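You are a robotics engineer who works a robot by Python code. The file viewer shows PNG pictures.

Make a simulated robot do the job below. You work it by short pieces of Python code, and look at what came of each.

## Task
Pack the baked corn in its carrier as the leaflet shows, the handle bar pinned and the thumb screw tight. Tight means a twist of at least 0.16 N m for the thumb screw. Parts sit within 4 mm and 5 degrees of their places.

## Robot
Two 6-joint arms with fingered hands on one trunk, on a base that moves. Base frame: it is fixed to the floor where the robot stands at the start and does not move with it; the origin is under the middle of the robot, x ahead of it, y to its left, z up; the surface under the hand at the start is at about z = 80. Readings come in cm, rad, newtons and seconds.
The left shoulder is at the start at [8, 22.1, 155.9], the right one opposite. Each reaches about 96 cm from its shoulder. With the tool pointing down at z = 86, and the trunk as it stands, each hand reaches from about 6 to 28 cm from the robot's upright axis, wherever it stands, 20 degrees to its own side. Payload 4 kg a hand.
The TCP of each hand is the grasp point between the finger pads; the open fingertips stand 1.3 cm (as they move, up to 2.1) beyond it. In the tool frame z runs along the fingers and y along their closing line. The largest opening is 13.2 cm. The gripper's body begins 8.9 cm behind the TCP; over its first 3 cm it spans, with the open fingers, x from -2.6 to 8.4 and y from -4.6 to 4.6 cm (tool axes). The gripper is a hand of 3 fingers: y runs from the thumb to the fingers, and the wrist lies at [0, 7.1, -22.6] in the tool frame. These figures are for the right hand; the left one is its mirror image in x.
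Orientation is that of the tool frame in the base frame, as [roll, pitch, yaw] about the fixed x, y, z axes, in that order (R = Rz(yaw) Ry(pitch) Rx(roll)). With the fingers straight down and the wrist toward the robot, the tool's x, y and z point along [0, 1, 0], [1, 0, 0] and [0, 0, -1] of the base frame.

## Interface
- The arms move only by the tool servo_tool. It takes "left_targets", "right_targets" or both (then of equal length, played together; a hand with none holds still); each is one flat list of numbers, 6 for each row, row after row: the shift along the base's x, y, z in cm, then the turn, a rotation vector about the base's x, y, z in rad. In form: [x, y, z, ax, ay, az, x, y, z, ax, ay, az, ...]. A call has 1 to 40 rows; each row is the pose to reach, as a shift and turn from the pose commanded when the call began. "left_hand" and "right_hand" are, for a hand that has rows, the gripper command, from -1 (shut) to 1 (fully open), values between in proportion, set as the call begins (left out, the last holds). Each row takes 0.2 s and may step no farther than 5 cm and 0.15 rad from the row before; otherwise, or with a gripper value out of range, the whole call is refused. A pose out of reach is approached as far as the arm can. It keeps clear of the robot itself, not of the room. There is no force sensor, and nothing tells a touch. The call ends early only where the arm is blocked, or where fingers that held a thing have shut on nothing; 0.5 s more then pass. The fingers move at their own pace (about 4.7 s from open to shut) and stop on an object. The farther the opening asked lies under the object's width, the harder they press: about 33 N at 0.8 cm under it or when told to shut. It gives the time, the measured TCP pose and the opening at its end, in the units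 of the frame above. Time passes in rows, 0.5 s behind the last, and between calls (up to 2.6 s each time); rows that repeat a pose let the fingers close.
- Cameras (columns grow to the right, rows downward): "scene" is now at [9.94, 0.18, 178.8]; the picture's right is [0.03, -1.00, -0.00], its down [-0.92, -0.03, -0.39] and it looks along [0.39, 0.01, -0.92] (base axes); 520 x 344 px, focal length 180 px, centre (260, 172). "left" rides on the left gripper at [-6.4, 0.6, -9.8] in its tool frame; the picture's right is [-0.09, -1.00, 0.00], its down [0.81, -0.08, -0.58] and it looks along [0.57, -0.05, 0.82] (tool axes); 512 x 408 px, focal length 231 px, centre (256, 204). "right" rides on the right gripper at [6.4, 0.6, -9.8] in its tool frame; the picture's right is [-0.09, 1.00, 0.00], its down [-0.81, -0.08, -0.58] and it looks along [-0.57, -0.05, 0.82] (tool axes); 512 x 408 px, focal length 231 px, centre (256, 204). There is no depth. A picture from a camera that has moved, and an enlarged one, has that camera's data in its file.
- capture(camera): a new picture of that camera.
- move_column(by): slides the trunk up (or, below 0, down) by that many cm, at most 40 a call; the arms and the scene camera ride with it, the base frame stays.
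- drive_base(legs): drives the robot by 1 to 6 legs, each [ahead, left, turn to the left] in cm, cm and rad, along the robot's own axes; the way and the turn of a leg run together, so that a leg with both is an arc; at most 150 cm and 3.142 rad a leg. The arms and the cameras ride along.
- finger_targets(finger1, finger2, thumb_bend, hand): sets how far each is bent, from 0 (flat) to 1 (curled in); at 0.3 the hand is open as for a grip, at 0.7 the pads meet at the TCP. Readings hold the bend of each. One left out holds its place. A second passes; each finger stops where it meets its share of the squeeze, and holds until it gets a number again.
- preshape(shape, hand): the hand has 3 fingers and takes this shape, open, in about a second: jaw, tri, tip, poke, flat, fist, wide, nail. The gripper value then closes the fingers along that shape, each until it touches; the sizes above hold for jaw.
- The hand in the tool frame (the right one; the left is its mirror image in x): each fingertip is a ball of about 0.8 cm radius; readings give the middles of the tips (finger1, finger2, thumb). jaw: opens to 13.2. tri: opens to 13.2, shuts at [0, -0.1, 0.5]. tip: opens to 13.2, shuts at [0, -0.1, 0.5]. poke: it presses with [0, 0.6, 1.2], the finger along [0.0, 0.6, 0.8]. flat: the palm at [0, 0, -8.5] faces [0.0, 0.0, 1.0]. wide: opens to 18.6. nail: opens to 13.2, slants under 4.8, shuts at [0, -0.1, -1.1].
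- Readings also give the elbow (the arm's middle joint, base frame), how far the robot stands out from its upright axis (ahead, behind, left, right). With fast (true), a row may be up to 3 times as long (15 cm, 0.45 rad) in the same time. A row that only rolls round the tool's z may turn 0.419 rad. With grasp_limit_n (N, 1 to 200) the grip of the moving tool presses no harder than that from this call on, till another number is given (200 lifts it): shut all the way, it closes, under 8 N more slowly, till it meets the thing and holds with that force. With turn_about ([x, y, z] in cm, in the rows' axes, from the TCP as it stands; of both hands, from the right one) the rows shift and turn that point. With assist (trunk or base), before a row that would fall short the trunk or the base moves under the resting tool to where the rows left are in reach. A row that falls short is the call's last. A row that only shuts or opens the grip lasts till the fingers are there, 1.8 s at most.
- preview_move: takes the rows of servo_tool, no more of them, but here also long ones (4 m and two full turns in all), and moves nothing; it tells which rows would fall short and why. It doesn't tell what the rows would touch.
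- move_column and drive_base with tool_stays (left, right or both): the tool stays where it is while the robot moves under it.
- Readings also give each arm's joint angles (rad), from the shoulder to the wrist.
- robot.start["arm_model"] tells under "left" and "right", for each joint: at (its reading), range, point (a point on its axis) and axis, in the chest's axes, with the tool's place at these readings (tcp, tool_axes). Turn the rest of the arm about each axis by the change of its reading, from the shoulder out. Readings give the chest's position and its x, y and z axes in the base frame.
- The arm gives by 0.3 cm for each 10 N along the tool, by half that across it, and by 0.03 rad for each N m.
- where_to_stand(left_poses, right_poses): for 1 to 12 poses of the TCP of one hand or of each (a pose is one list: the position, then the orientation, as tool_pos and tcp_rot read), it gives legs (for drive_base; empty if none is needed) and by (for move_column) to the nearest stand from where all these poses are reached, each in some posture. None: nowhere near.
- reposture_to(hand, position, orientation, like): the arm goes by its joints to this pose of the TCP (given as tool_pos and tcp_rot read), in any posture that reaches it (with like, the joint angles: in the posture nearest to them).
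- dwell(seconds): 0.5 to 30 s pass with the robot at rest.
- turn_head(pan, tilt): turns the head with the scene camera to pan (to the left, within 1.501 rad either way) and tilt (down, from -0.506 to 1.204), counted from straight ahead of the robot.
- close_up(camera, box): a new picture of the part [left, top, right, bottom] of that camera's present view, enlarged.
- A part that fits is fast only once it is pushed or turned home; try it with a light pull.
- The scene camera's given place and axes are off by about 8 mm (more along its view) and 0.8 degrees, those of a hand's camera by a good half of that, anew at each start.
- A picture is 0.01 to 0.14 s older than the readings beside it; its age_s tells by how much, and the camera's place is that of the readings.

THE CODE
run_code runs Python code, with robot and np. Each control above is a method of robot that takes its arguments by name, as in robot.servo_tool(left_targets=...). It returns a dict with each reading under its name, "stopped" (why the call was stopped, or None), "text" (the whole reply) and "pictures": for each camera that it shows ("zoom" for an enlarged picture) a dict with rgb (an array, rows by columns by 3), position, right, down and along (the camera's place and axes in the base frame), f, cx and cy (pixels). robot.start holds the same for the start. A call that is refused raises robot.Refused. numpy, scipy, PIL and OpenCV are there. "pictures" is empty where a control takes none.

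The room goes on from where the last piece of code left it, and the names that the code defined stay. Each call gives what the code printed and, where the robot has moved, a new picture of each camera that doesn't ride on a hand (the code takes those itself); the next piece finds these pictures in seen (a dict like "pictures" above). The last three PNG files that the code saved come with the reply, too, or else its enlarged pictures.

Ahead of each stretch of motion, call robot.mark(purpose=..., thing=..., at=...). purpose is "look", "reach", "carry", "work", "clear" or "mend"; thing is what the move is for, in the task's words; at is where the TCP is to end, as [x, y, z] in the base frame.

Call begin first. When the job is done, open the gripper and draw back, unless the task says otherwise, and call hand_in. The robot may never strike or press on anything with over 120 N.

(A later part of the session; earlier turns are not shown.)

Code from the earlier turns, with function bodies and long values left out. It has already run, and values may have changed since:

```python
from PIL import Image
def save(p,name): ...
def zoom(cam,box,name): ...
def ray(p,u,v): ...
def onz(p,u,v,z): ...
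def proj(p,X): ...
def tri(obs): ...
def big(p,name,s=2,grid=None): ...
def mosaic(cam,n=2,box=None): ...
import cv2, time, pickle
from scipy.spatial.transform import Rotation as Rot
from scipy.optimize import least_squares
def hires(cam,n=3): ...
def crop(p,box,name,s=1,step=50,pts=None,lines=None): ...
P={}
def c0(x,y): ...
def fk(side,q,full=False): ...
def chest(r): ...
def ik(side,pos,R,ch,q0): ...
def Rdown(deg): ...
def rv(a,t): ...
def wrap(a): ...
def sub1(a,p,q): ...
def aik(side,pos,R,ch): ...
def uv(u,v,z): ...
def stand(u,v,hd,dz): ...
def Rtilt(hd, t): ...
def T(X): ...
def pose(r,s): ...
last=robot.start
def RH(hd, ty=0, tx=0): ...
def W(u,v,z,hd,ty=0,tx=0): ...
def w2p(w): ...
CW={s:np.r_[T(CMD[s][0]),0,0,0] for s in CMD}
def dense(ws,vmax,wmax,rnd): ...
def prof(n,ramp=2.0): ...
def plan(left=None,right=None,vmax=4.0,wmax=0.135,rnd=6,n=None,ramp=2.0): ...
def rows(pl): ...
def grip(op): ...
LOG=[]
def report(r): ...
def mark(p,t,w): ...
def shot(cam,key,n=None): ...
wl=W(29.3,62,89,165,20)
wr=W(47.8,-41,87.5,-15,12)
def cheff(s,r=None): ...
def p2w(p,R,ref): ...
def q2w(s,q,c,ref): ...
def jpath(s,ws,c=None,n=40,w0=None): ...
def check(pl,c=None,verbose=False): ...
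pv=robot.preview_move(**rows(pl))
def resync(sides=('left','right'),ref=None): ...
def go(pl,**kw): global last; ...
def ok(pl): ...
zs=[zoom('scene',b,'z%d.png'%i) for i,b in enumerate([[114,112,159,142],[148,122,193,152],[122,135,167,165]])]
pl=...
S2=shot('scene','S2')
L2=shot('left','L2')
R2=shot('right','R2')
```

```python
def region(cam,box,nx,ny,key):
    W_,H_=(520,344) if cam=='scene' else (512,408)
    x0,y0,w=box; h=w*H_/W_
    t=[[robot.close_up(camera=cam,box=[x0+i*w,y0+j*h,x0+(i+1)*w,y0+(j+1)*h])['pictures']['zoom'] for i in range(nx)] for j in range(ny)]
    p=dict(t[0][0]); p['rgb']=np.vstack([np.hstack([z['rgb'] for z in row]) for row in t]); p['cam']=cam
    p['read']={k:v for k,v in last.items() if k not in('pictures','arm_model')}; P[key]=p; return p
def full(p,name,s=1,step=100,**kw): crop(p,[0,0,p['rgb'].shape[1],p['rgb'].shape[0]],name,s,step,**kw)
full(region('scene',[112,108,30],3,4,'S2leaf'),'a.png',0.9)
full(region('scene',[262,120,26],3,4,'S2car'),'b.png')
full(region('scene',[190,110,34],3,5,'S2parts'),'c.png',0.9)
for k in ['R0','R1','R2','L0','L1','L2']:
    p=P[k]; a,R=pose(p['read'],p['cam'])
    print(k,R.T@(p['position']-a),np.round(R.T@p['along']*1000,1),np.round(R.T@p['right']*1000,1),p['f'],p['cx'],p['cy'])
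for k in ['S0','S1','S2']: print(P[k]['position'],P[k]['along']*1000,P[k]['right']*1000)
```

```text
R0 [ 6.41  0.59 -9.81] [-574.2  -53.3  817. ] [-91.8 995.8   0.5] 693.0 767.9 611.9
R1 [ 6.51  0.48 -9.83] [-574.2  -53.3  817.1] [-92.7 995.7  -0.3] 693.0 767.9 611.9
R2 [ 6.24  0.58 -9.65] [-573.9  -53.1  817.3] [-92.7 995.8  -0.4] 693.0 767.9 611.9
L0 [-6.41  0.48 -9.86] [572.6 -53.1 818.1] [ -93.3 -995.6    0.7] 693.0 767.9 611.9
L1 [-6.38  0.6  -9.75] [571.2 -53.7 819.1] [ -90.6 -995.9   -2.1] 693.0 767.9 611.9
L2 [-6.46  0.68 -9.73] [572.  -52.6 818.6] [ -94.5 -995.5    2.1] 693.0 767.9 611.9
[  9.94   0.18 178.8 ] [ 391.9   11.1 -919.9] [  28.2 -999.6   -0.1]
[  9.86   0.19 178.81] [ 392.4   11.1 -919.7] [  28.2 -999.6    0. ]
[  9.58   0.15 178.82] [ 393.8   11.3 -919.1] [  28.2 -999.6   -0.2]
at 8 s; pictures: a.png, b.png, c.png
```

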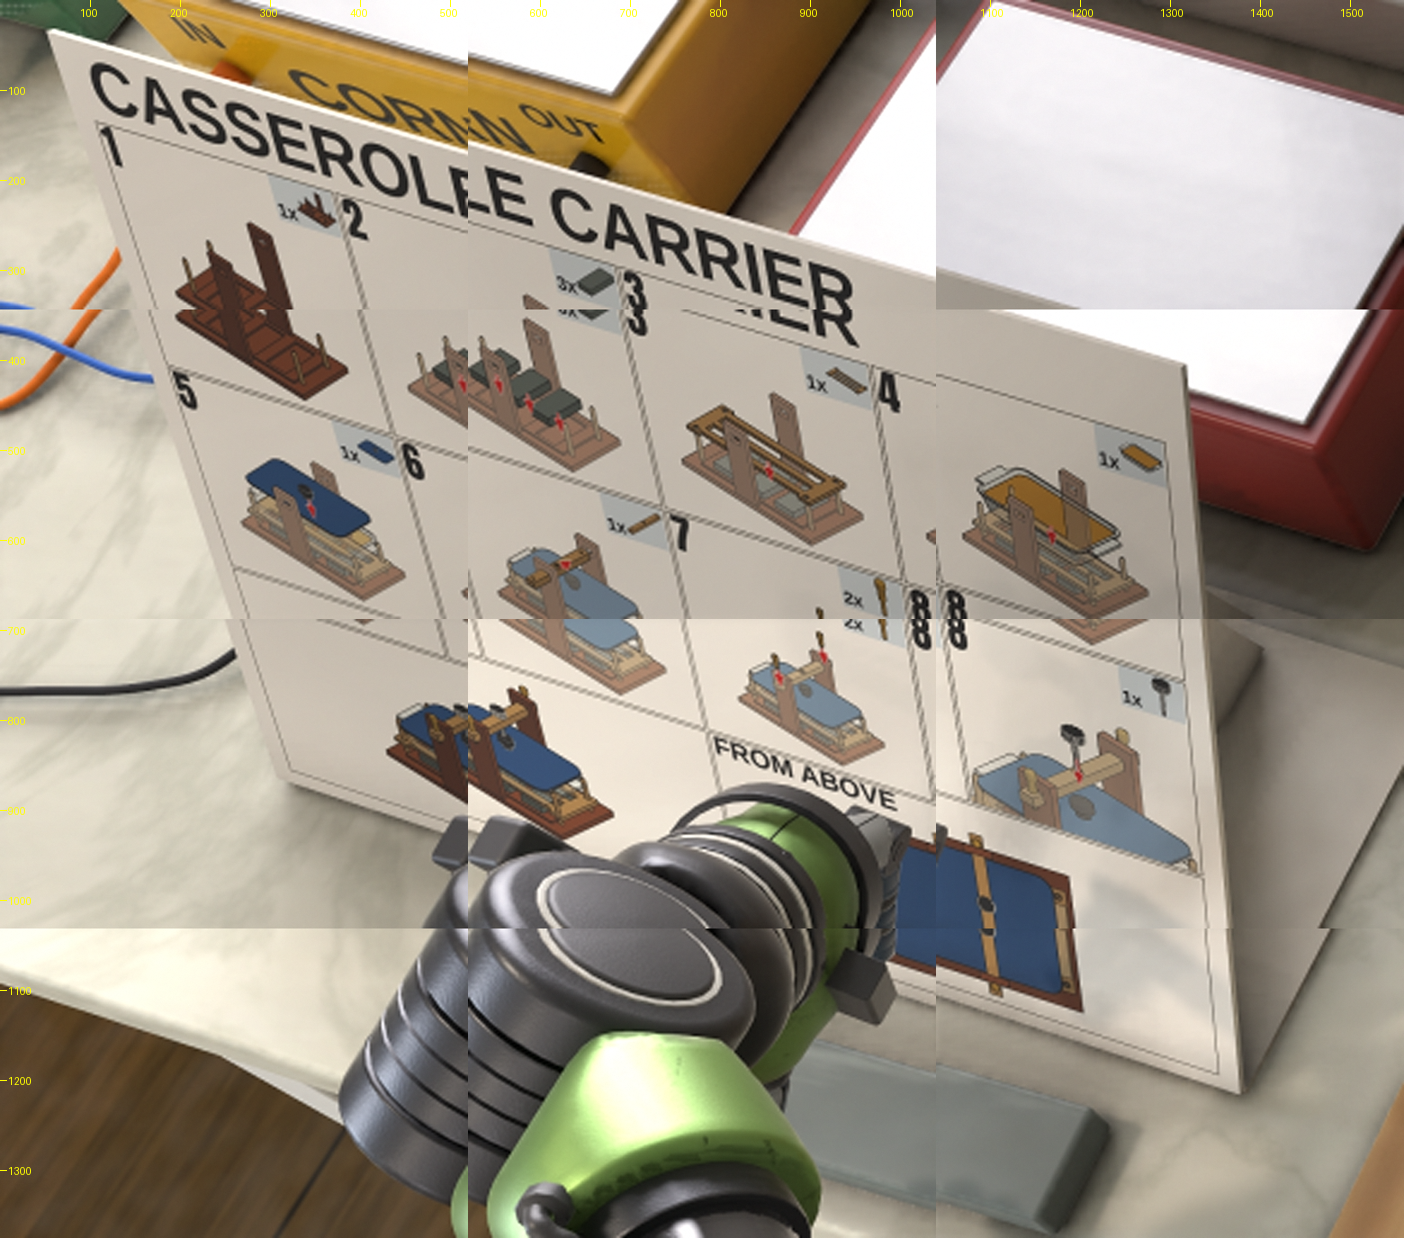

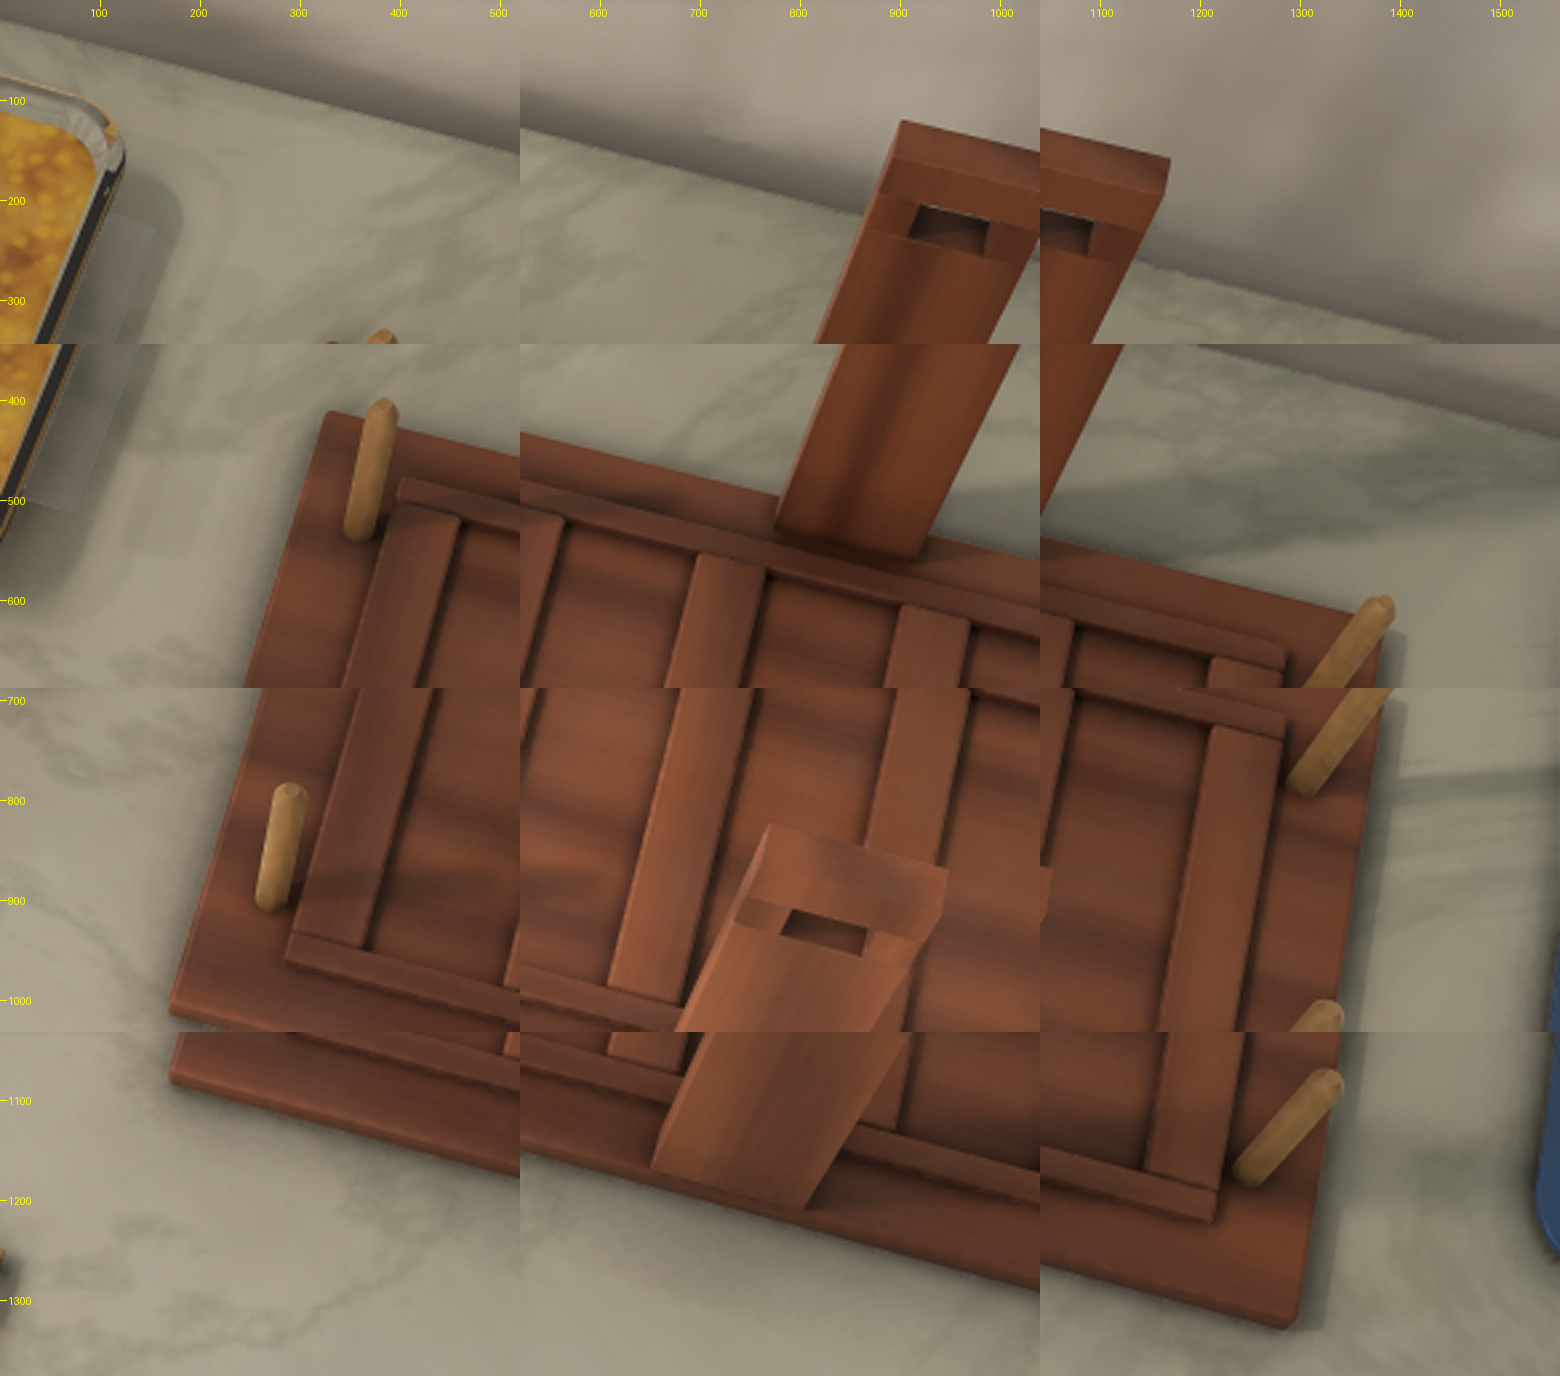

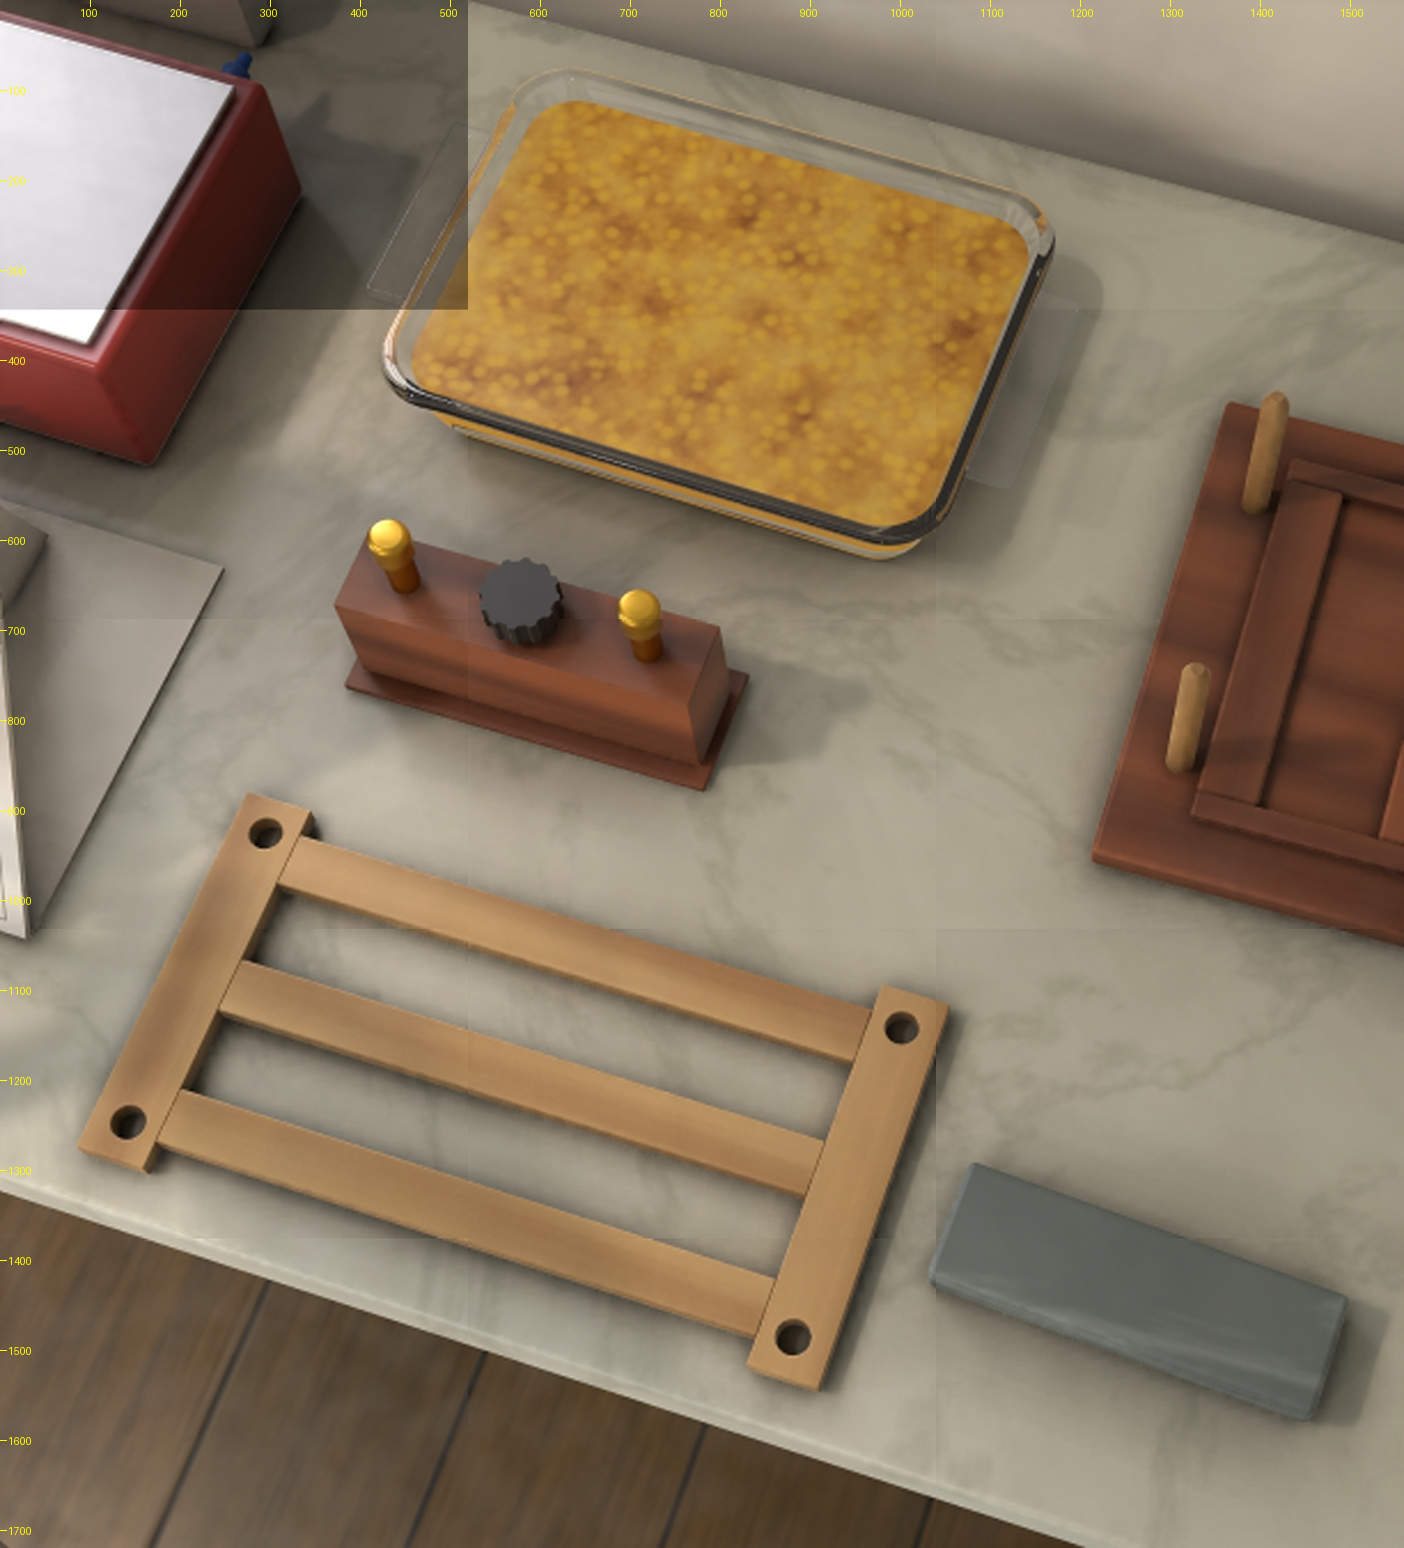

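```python
full(region('scene',[262,120,34],3,4,'S2car'),'a.png')
def sphere_outline(p,c,r):
    o=np.array(p['position']); d=c-o; D=np.linalg.norm(d); d/=D
    a=np.cross(d,[0.3,0.5,0.1]); a/=np.linalg.norm(a); b=np.cross(d,a)
    rr=r*np.sqrt(1-r*r/D/D); cc=c-d*r*r/D
    return [cc+rr*(a*np.cos(t)+b*np.sin(t)) for t in np.linspace(0,2*np.pi,40)]
def tiplines(p):
    s=p['cam']; a,R=pose(p['read'],s)
    return [sphere_outline(p,a+R@np.array(t),0.85) for t in p['read'][s+'_fingertips']]
def stack(names,out,h=False):
    ims=[np.array(Image.open(n)) for n in names]
    if h:
        H_=max(i.shape[0] for i in ims); ims=[np.pad(i,((0,H_-i.shape[0]),(0,0),(0,0))) for i in ims]; Image.fromarray(np.hstack(ims)).save(out)
    else:
        W_=max(i.shape[1] for i in ims); ims=[np.pad(i,((0,0),(0,W_-i.shape[1]),(0,0))) for i in ims]; Image.fromarray(np.vstack(ims)).save(out)
for s,out in (('R','b.png'),('L','c.png')):
    for i in range(3):
        p=P[s+str(i)]; crop(p,[220,400,1320,720],'/tmp/t%d.bmp'%i,1.4,50,lines=tiplines(p))
    stack(['/tmp/t%d.bmp'%i for i in range(3)],out)
```

```text
at 8 s; pictures: a.png, b.png, c.png
```

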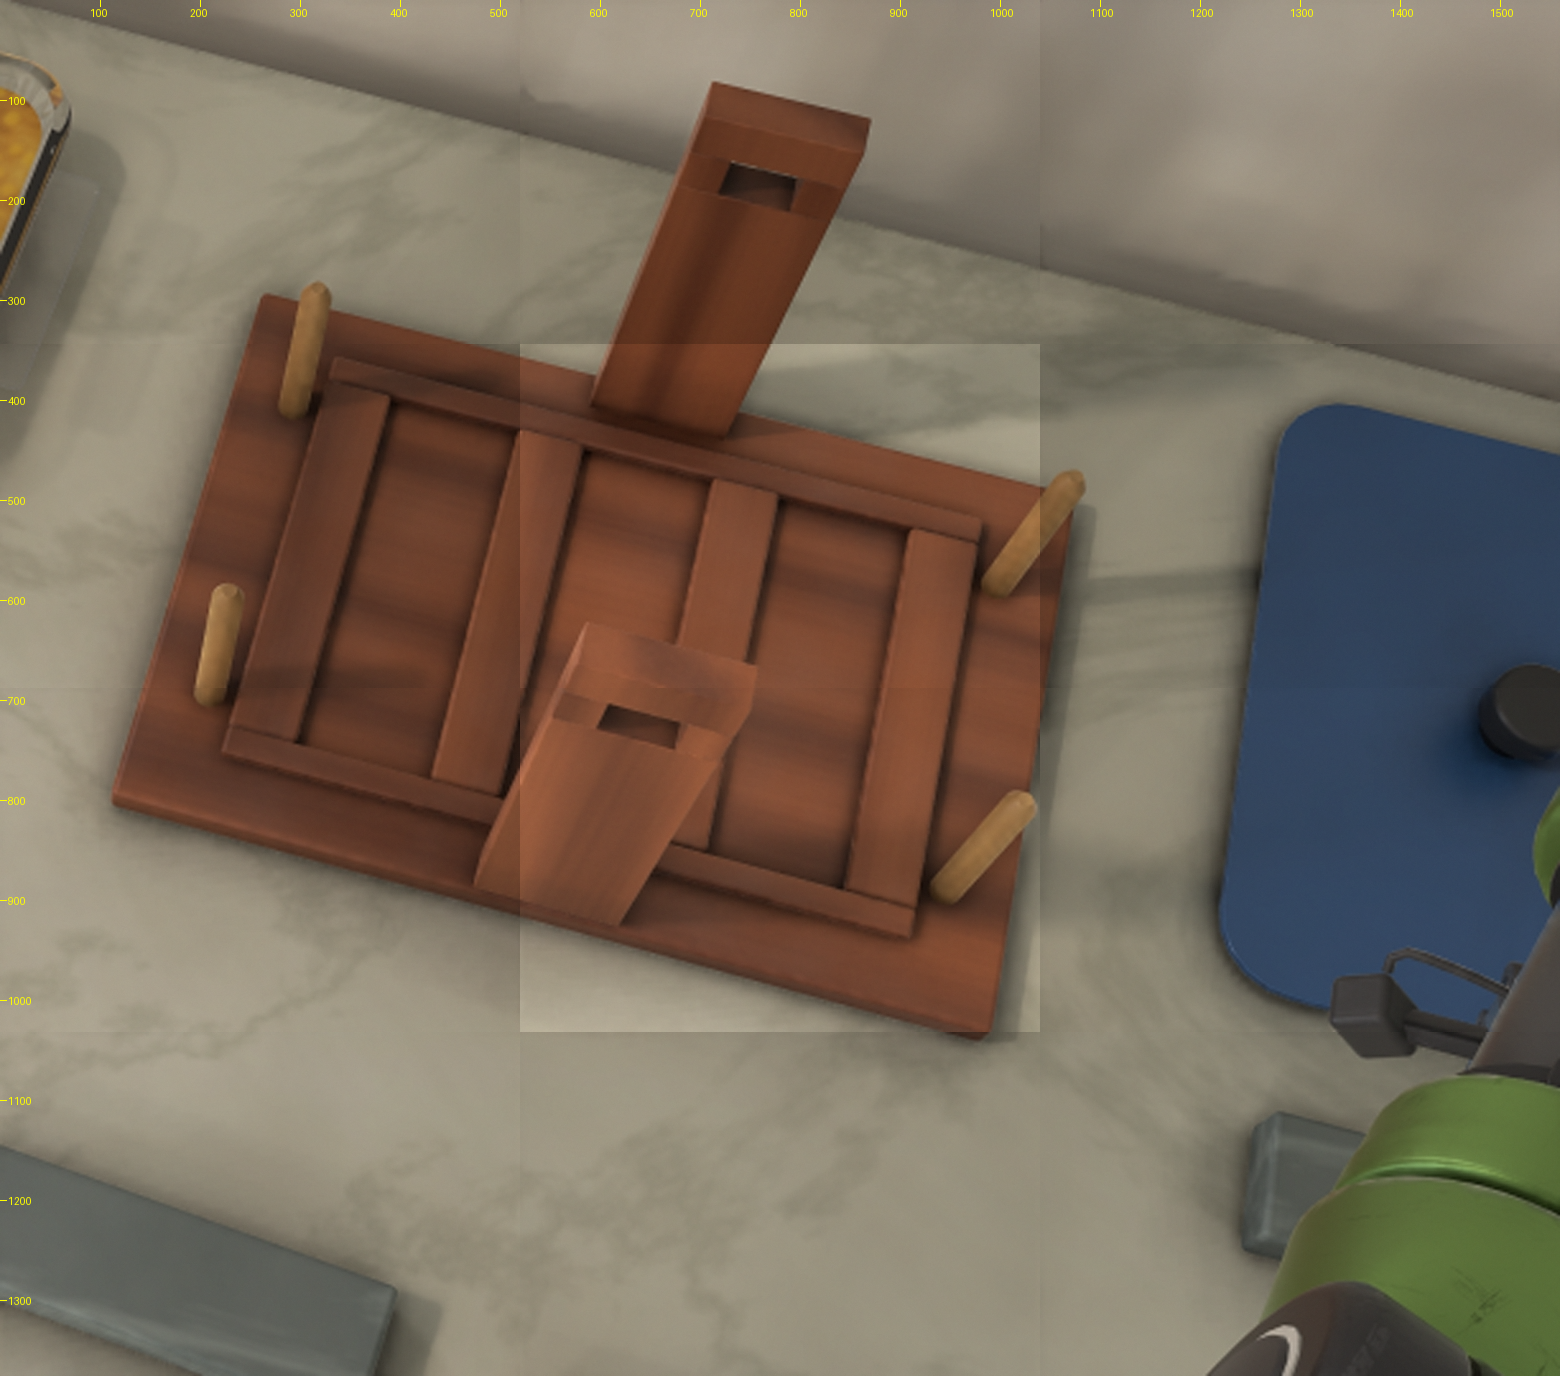

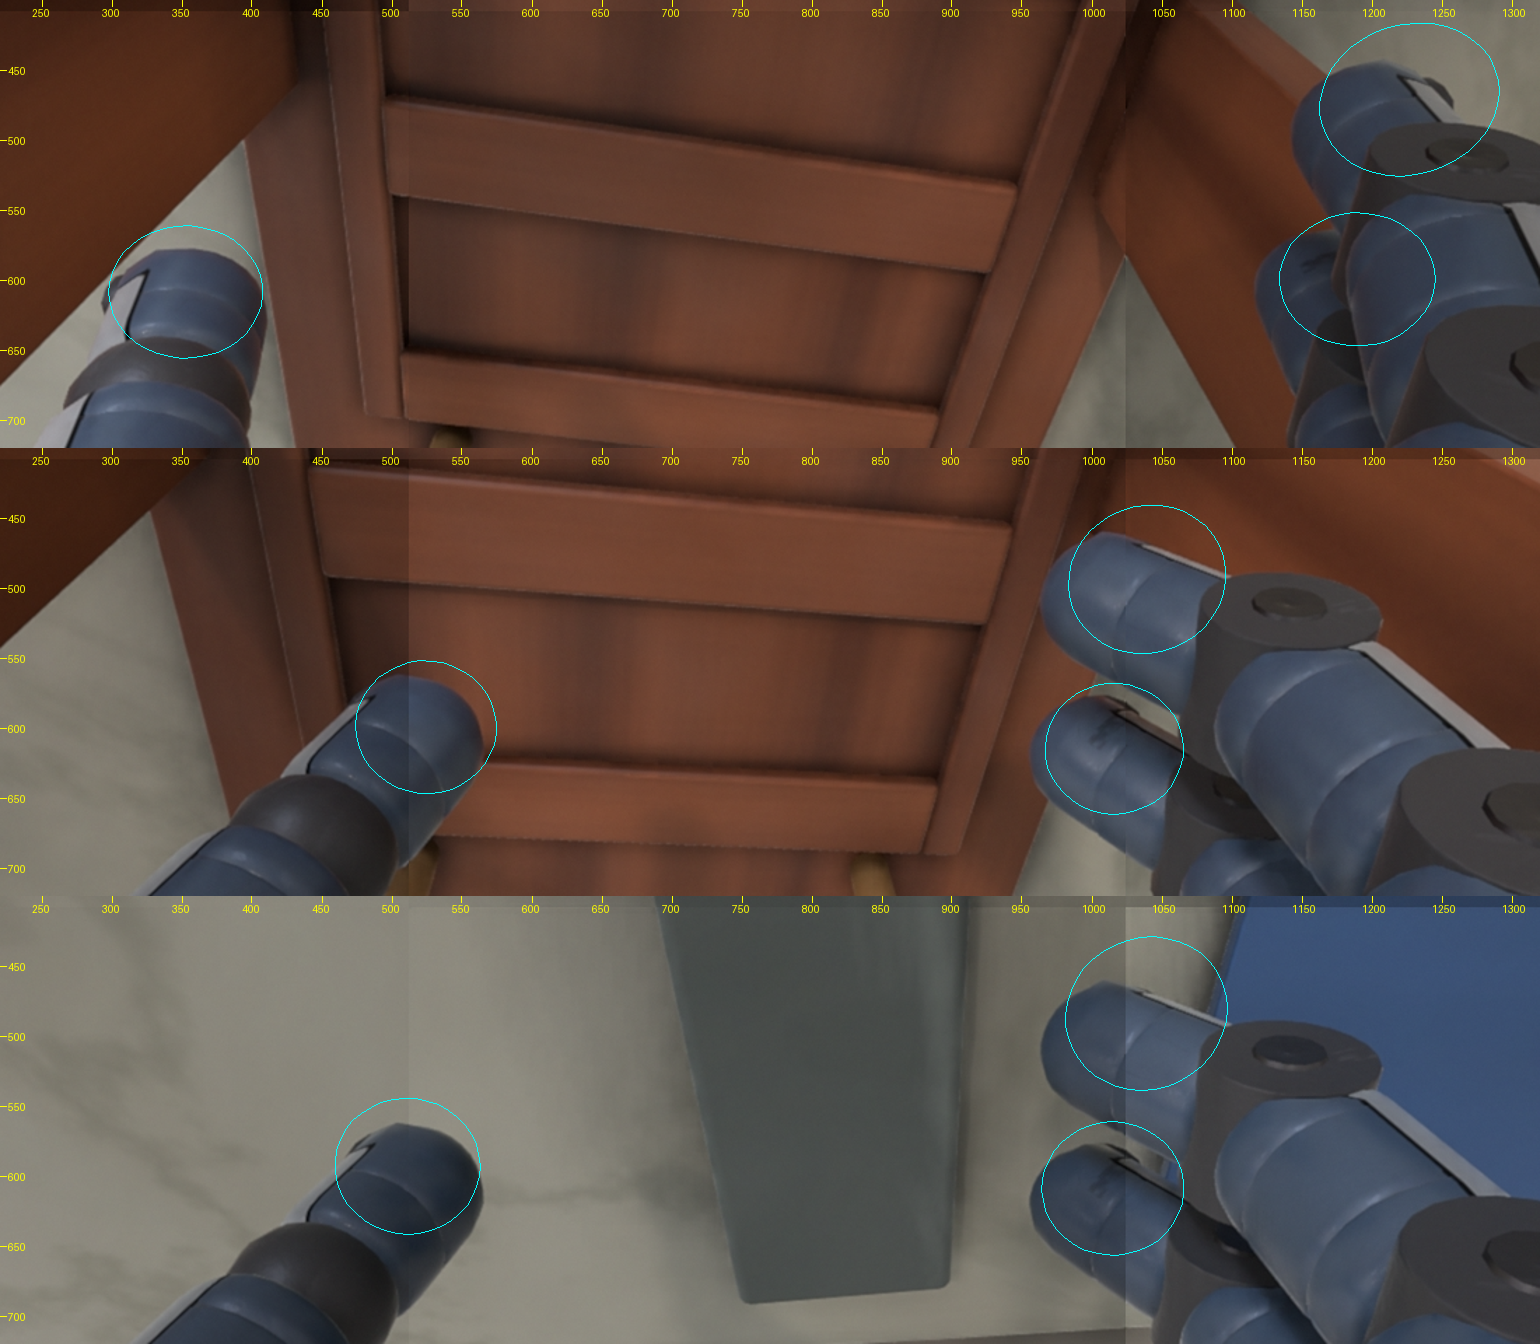

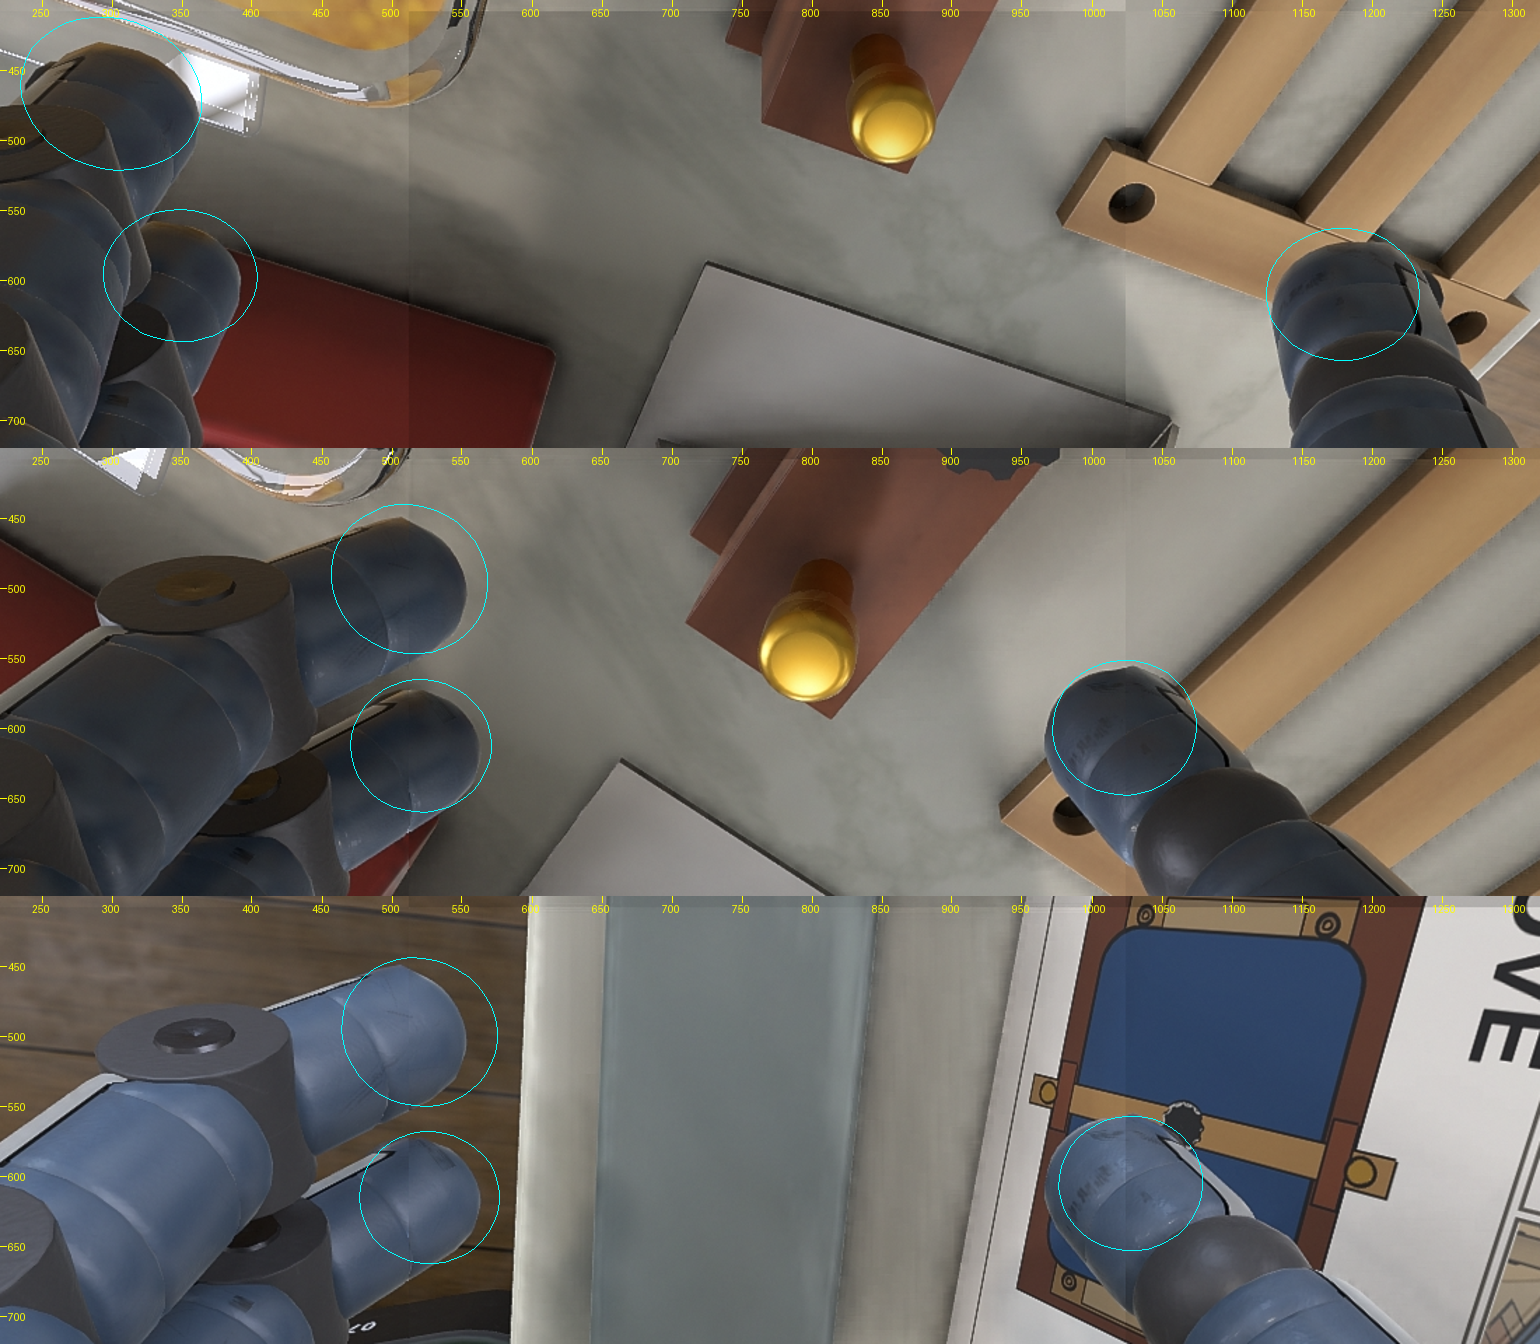

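```python
PAR={}; PRI={}; OBS=[]
def par(**kw):
    for k,v in kw.items():
        if isinstance(v,tuple): PAR[k]=v[0]; PRI[k]=v
        else: PAR[k]=v; PRI[k]=(v,10.)
for c,(st_,sr) in dict(scene=(0.6,0.010),left=(0.3,0.006),right=(0.3,0.006)).items():
    for i in range(3): par(**{'%s_t%d'%(c,i):(0,st_*(1.5 if i==2 else 1)),'%s_r%d'%(c,i):(0,sr)})
    par(**{c+'_f':(0,0.002)})
def ortho(r,d,a): return Rot.from_matrix(np.c_[r,d,a]).as_matrix()
def nominal(s):
    m=1 if s=='right' else -1
    a=np.array([-0.573*m,-0.0532,0.8178]); r=np.array([-0.0926,0.9957*m,0]); return np.array([6.4*m,0.59,-9.78]),ortho(r,np.cross(a,r),a)
for s,k in (('left','TL'),('right','TR')):
    t,R=nominal(s); P[k]=dict(position=t,right=R[:,0],down=R[:,1],along=R[:,2],f=693.0,cx=767.9,cy=611.9,cam=s)
import re
def grp(k): return re.match(r'[A-Z]+\d*',k).group(0)
def CAM(k,q=None):
    q=q or PAR; p=P[k]; c=p['cam']; g=grp(k)
    if 'R' not in p: p['R']=ortho(p['right'],p['down'],p['along'])
    t=np.array([q['%s_t%d'%(c,i)]+q.get('%s_t%d'%(g,i),0) for i in range(3)]); r=np.array([q['%s_r%d'%(c,i)]+q.get('%s_r%d'%(g,i),0) for i in range(3)],float)
    R=p['R']@cv2.Rodrigues(r)[0]; o=dict(p); o.update(position=p['position']+p['R']@t,right=R[:,0],down=R[:,1],along=R[:,2],f=p['f']*(1+q[c+'_f'])); return o
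def frame(u,v,yaw):
    c,s=np.cos(np.radians(yaw)),np.sin(np.radians(yaw))
    return lambda a,b,z: uv(u+c*a-s*b,v+s*a+c*b,z)
FR=['car','rack','p1','p2','p3','blk','bar']
def NS(q=None):
    q=q or PAR; ns=dict(q); ns['uv']=uv; ns['np']=np; ns['vec']=lambda *a:np.array(a)
    for f in FR: ns[f]=frame(q[f+'_u'],q[f+'_v'],q[f+'_y'])
    return ns
def ev(e): return eval(e,NS())
def obs(k,L,sig=1.5,sc=1.0,off=(0,0)):
    g=grp(k)
    if g[0]!='T' and g+'_t0' not in PAR:
        for i in range(3): par(**{'%s_t%d'%(g,i):(0,0.03),'%s_r%d'%(g,i):(0,0.0007)})
    for o in L: OBS.append((k,o[0],compile(o[0],'','eval'),np.array(o[1:3])/sc+off,o[3] if len(o)>3 else sig))
def resid(q,O):
    ns=NS(q); cams={}; out=[]
    for k,e,code,px,sg in O:
        if k not in cams: cams[k]=CAM(k,q)
        X=eval(code,ns)
        if isinstance(X,tuple):
            a,b=proj(cams[k],X[0]),proj(cams[k],X[1]); d=(b-a)/np.linalg.norm(b-a); out.append(np.array([d[0]*(px-a)[1]-d[1]*(px-a)[0],0])/sg)
        else: out.append((proj(cams[k],X)-px)/sg)
    return np.array(out)
SD={}
def solve(show=None,thr=2.2):
    names=list(PAR); x0=np.array([PAR[n] for n in names],float); mu=np.array([PRI[n][0] for n in names]); sg=np.array([PRI[n][1] for n in names])
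    f=lambda x: np.r_[resid(dict(zip(names,x)),OBS).ravel(),(x-mu)/sg]
    s=least_squares(f,x0,x_scale=np.minimum(sg,0.3),loss='soft_l1',f_scale=2.0,max_nfev=25)
    PAR.update(zip(names,s.x)); SD.update(zip(names,np.sqrt(np.diag(np.linalg.inv(s.jac.T@s.jac)))))
    R=resid(PAR,OBS); print('rms',np.sqrt((R**2).mean()))
    for o,r in zip(OBS,R):
        if np.abs(r).max()>thr: print('  big',o[0],o[1],r*o[4])
    print('; '.join('%s=%.*f(%.*f)'%(n,4 if PRI[n][1]<0.02 else 2,PAR[n],4 if PRI[n][1]<0.02 else 2,SD[n]) for n in names if (re.search(show,n) if show else not re.match(r'[SLR]\d+_',n))))
par(zt=(80,0.5),car_u=62.8,car_v=-7.6,car_y=0,A=11.7,B=16.9,zb=81.3,zf=81.9,ai=7.7,ao=8.7,b1=2.7,b2=5.2,b3=10.5,bo=13,Ai=10.1,wb=2.75,zu=100,sw=1.3,s0=96.5,s1=98,da=6.8,db=14.3,zd=90.2,
    rack_u=34.6,rack_v=29.3,rack_y=-1,zr=81.4,ra=8.3,rb=15.6,rbi=13,sl3=7.3,sl2=5,sl1=1.1,p1_u=33,p1_v=2.5,p1_y=-3,p2_u=47.8,p2_v=-42,p2_y=0,p3_u=29.3,p3_v=63.5,p3_y=0,pw=2.4,plen=7.5,zp=82.3,
    blk_u=52.3,blk_v=35,blk_y=0,ka=1.7,kb=7.5,zk=86,kpa=2.6,kpb=7.5,zs=88,zpin=90.3,pb=5.3,st_u=53.3,st_v=51.3,lid_u=68,lid_v=-43,zknob=84,bar_u=31,bar_v=-25.4,bar_y=-1,bw=1.2,bl=14.5,bh=12.7,zbar=81.6,
    k1x=2,k1y=6,k1z=-4,k2x=2,k2y=7,k2z=-1,k3x=1,k3y=-6,k3z=-4,k4x=2,k4y=6,k4z=-4,k5x=2,k5y=5,k5z=-1,k6x=1,k6y=-6,k6z=-4,tipo=(0,0.15))
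obs('S2car',[('car(-A,B,zb)',113,795),('car(A,B,zb)',262,293),('car(-A,-B,zb)',990,1030),('car(A,wb,zu)',712,82),('car(A,-wb,zu)',871,119),('car(Ai,wb,zu)',704,115),('car(Ai,-wb,zu)',865,153),
 ('car(Ai,sw,s1)',732,162),('car(Ai,sw,s0)',718,194),('car(Ai,-sw,s0)',793,211),('car(-Ai,wb,zu)',586,622),('car(-Ai,-wb,zu)',758,665),('car(-A,-wb,zu)',752,707),('car(-A,sw,s1)',609,703),('car(-A,sw,s0)',597,728),('car(-A,-sw,s0)',676,749),
 ('car(-A,wb,zb)',474,885,3),('car(-A,-wb,zb)',620,924,3),('car(Ai,wb,zb)',591,405),('car(Ai,-wb,zb)',727,438),('car(ao,bo,zf)',335,357),('car(ao,-bo,zf)',982,520),('car(-ao,bo,zf)',222,751),('car(-ao,-bo,zf)',911,936),
 ('car(ai,b3,zf)',390,396),('car(-ai,b3,zf)',299,743),('car(ai,b2,zf)',522,429),('car(ai,b1,zf)',583,446),('car(-ai,b2,zf)',433,778),('car(-ai,b1,zf)',500,796),('car(ai,-b1,zf)',716,479),('car(ai,-b2,zf)',778,495),('car(-ai,-b2,zf)',708,851),('car(ai,-b3,zf)',912,529),('car(-ai,-b3,zf)',846,888),
 ('car(da,db,zd)',318,288),('car(-da,db,zd)',227,592),('car(da,-db,zd)',1074,479),('car(-da,-db,zd)',1024,799),('car(da,db,zb)',293,405),('car(-da,db,zb)',208,692),('car(da,-db,zb)',996,583),('car(-da,-db,zb)',945,889),('p2(pw,plen,zp)',1277,1110,5),('p2(-pw,plen,zt)',1239,1252,5)],2)
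obs('S2parts',[('rack(da,db,zr)',265.5,833,1),('rack(-da,db,zr)',128,1122,1),('rack(da,-db,zr)',901.5,1027.5,1),('rack(-da,-db,zr)',793,1337,1),('rack(ra,rb,zr)',248,793),('rack(-ra,rb,zr)',78,1147),('rack(ra,-rb,zr)',950,1005),('rack(-ra,-rb,zr)',820,1391),('rack(ra,-rbi,zr)',884,985),('rack(-ra,-rbi,zr)',747,1365),('rack(ra,rbi,zr)',311,812),('rack(-ra,rbi,zr)',145,1170),
 ('rack(sl3,-rbi,zr)',871,1010),('rack(sl2,-rbi,zr)',853,1060),('rack(sl1,-rbi,zr)',824,1141),('rack(-sl1,-rbi,zr)',805,1195),('rack(-sl2,-rbi,zr)',775,1279),('rack(-sl3,-rbi,zr)',754,1337),
 ('p1(pw,plen,zp)',971,1161,3),('p1(pw,-plen,zp)',1349,1296,3),('p1(-pw,-plen,zp)',1311,1421,3),('p1(-pw,plen,zp)',929,1278,3),('blk(-ka,kb,zk)',335,604),('blk(-ka,-kb,zk)',687,705),('blk(ka,-kb,zk)',720,627),('blk(-kpa,kpb,zt+.3)',345,686),('blk(-kpa,-kpb,zt+.3)',705,789),('blk(kpa,-kpb,zt+.3)',749,675),
 ('blk(0,0,zs)',521,595),('blk(0,pb,zpin)',388,536),('blk(0,-pb,zpin)',639,607),('uv(st_u,st_v,zt+.3)',224,567),('car(-A,B,zb)',1092,854),('car(A,B,zb)',1227,402)],2,0.9)
obs('S2',[('uv(lid_u,lid_v,zknob)',1364,371),('bar(0,bh,zbar)',1038,624.5),('bar(0,0,zbar)',1162,663.5)],0.8,1.3,(400,380))
obs('S1',[('uv(lid_u,lid_v,zknob)',1366,372),('bar(0,bh,zbar)',1038.5,625.5),('bar(0,0,zbar)',1162.5,664.5),('bar(0,-bh,zbar)',1289,705),('rack(da,db,zr)',568,393),('rack(-da,db,zr)',516,502.5),('rack(da,-db,zr)',808.5,467),('rack(-da,-db,zr)',767.5,584),('bar(bw,-bl,zbar)',1310,699)],0.8,1.3,(400,380))
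obs('L0',[('blk(0,0,zs)',937,279),('blk(0,pb,zpin)',858,492),('rack(da,db,zr)',1028,545),('rack(-da,db,zr)',1267,633),('rack(ra,rb,zr)',980,562),('rack(ra,rbi,zr)',1015,506),('rack(-ra,rbi,zr)',1312,621),('rack(sl3,rbi,zr)',1040,515),('rack(sl2,rbi,zr)',1085,531),('rack(sl1,rbi,zr)',1153,558),('rack(-sl2,rbi,zr)',1253,596),('rack(-sl3,rbi,zr)',1296,613),('blk(ka,kb,zk)',764,487),('blk(-ka,kb,zk)',868,523),('blk(kpa,kpb,zt+.3)',738,430),('uv(st_u,st_v,zt+.3)',725,589)],2)
obs('L1',[('blk(0,0,zs)',936,349),('blk(0,pb,zpin)',797,553),('blk(0,-pb,zpin)',1152,88,4),('blk(ka,kb,zk)',709,524),('blk(-ka,kb,zk)',814,593),('blk(-ka,-kb,zk)',1255,62),('blk(kpa,kpb,zt+.3)',713,461),('rack(ra,rb,zr)',936,666),('uv(st_u,st_v,zt+.3)',664,624)],2)
obs('L2',[('rack(-da,db,zr)',667.5,1049),('rack(da,db,zr)',1048,1072),('rack(-ra,rb,zr)',624,1009),('rack(-ra,rb,zt)',628,988),('rack(-ra,rbi,zr)',620,1077),('rack(ra,rbi,zr)',1083,1103),('rack(-sl3,rbi,zr)',653,1081),('rack(-sl2,rbi,zr)',721,1085),('rack(-sl1,rbi,zr)',821,1090),('rack(sl1,rbi,zr)',886,1094),('rack(sl2,rbi,zr)',985,1100),('rack(sl3,rbi,zr)',1049,1103),
 ('p3(-pw,plen,zp-.15)',666,98,3),('p3(pw,plen,zp-.15)',878,120,3),('p3(pw,-plen,zp-.15)',812,747,3),('p3(-pw,-plen,zp-.15)',641,737,3)],2)
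obs('R0',[('car(-A,-B,zb)',434,737),('car(A,-B,zb)',933,790),('car(-ao,-bo,zf)',481,696),('car(ao,-bo,zf)',904,742),('car(-ai,b2,zf)',474,204),('car(-ai,b1,zf)',483,306),('car(ai,b2,zf)',1026,299),('car(ai,b1,zf)',997,390),('car(-ai,-b2,zf)',499,538),('car(ai,-b2,zf)',926,595),('car(ai,b3,zf)',1104,81),('car(-A,wb,zb)',358,279),('car(-Ai,wb,zb)',410,287),('car(Ai,wb,zb)',1060,394),('car(A,wb,zb)',1104,399),('car(-da,-db,zd)',481,882),('car(da,-db,zd)',863,914),('uv(lid_u,lid_v,zknob)',765,999),('bar(bw,-bl,zbar)',108,901),('bar(bw,-bl,zt)',130,873),('p2(pw,-plen,zp-.15)',471,1022,3)],2)
obs('R1',[('car(A,-B,zb)',936,739),('car(ao,-bo,zf)',906,689),('car(-ai,b2,zf)',390,87),('car(-ai,b1,zf)',408,214),('car(ai,b2,zf)',1023,180),('car(ai,b1,zf)',993,287),('car(-ai,-b2,zf)',453,491),('car(ai,-b2,zf)',925,526),('car(-A,wb,zb)',261,188),('car(-Ai,wb,zb)',326,197),('car(Ai,wb,zb)',1058,290),('car(A,wb,zb)',1105,294),('car(-da,-db,zd)',463,869),('car(da,-db,zd)',880,869),('uv(lid_u,lid_v,zknob)',774,972),('bar(bw,-bl,zbar)',53,933),('bar(bw,-bl,zt)',78,901),('p2(pw,-plen,zp-.15)',467,1025,3)],2)
obs('R2',[('bar(bw,-bl,zbar)',98,456,2),('bar(bw,-bl,zt)',143,416,2),('p2(-pw,plen,zp-.15)',629,120,5),('p2(pw,plen,zp-.15)',928,82,5),('p2(pw,-plen,zp-.15)',898,680),('p2(-pw,-plen,zp-.15)',750,692),('p2(-pw,plen,zt+.15)',645,93,5),('p2(pw,plen,zt+.15)',907,57,5)],3)
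obs('TR',[('vec(k1x,k1y,k1z)',1346,668),('vec(k2x,k2y,k2z)',1268,510),('vec(k3x,k3y,k3z)',236,817),('vec(k4x,k4y,k4z)',1326,662),('vec(k5x,k5y,k5z)',1141,510),('vec(k6x,k6y,k6z)',222,824),('vec(1.2,4.34+.6*tipo,.5-.8*tipo)',1017,516,5),('vec(-1.2,4.34+.6*tipo,.5-.8*tipo)',1003,624,5),('vec(0,-4.5-.5*tipo,.43-.85*tipo)',516,610,5)],2)
obs('TL',[('vec(-k1x,k1y,k1z)',119,662),('vec(-k2x,k2y,k2z)',220,497),('vec(-k3x,k3y,k3z)',1317,820),('vec(-k4x,k4y,k4z)',141,655),('vec(-k5x,k5y-.02,k5z)',358,498),('vec(-k6x,k6y,k6z)',1329,827),('vec(-1.2,4.3+.6*tipo,.5-.8*tipo)',499,504,5),('vec(1.2,4.3+.6*tipo,.5-.8*tipo)',516,619,5),('vec(0,-4.48-.5*tipo,.43-.85*tipo)',1017,604,5)],2)
for k in ('k1x','k4x'): PRI[k]=(2.3,0.15)
for k in ('k2x','k5x'): PRI[k]=(2.1,0.15)
for k in ('k3x','k6x'): PRI[k]=(1.15,0.15)
t0=time.time(); solve(); print(time.time()-t0)
```

```text
rms 0.5550769693674895
  big S2car car(-A,B,zb) [ 1.91 -4.49]
  big S2parts car(-A,B,zb) [ 2.37 -5.48]
scene_t0=0.00(0.15); scene_r0=0.0078(0.0020); scene_t1=0.81(0.22); scene_r1=0.0001(0.0014); scene_t2=-0.10(0.22); scene_r2=-0.0110(0.0011); scene_f=0.0006(0.0019); left_t0=0.09(0.05); left_r0=0.0066(0.0027); left_t1=-0.08(0.06); left_r1=-0.0001(0.0020); left_t2=0.03(0.12); left_r2=-0.0030(0.0016); left_f=0.0001(0.0019); right_t0=0.05(0.04); right_r0=0.0013(0.0020); right_t1=-0.21(0.06); right_r1=0.0059(0.0019); right_t2=-0.46(0.13); right_r2=0.0042(0.0012); right_f=0.0006(0.0019); zt=80.04(0.16); car_u=63.09(0.05); car_v=-7.43(0.06); car_y=0.70(0.07); A=11.84(0.03); B=16.87(0.05); zb=81.56(0.16); zf=82.06(0.16); ai=8.07(0.02); ao=9.31(0.04); b1=2.67(0.03); b2=5.33(0.02); b3=10.64(0.04); bo=13.29(0.04); Ai=10.30(0.03); wb=2.76(0.02); zu=100.59(0.15); sw=1.32(0.03); s0=96.69(0.16); s1=98.56(0.17); da=6.81(0.02); db=14.41(0.03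); zd=89.98(0.15); rack_u=34.44(0.04); rack_v=29.22(0.03); rack_y=-0.63(0.07); zr=80.99(0.16); ra=8.39(0.02); rb=15.98(0.04); rbi=12.97(0.03); sl3=7.21(0.04); sl2=4.80(0.03); sl1=1.18(0.04); p1_u=33.09(0.09); p1_v=2.39(0.07); p1_y=-3.21(0.44); p2_u=48.88(0.06); p2_v=-42.60(0.11); p2_y=1.24(0.28); p3_u=28.89(0.05); p3_v=64.00(0.06); p3_y=0.60(0.29); pw=2.45(0.03); plen=7.91(0.05); zp=82.36(0.18); blk_u=52.24(0.04); blk_v=34.86(0.04); blk_y=-0.37(0.15); ka=1.98(0.03); kb=7.95(0.03); zk=86.27(0.16); kpa=2.96(0.04); kpb=8.48(0.04); zs=87.95(0.18); zpin=89.98(0.16); pb=5.54(0.04); st_u=53.28(0.06); st_v=50.96(0.08); lid_u=69.77(0.11); lid_v=-41.90(0.17); zknob=83.37(0.20); bar_u=31.38(0.09); bar_v=-25.61(0.10); bar_y=-0.58(0.30); bw=1.16(0.13); bl=14.53(0.08); bh=12.67(0.07); zbar=81.79(0.16); k1x=2.25(0.13); k1y=5.64(0.16); k1z=-5.14(0.18); k2x=2.14(0.14); k2y=6.85(0.21); k2z=-1.93(0.27); k3x=1.16(0.15); k3y=-5.70(0.19); k3z=-5.04(0.17); k4x=2.28(0.13); k4y=5.50(0.16); k4z=-5.06(0.18); k5x=2.13(0.14); k5y=5.37(0.16); k5z=-1.63(0.28); k6x=1.13(0.15); k6y=-5.82(0.19); k6z=-5.09(0.17); tipo=0.08(0.07)
6.281953573226929
at 8 s; pictures: none, as the robot has not moved
```

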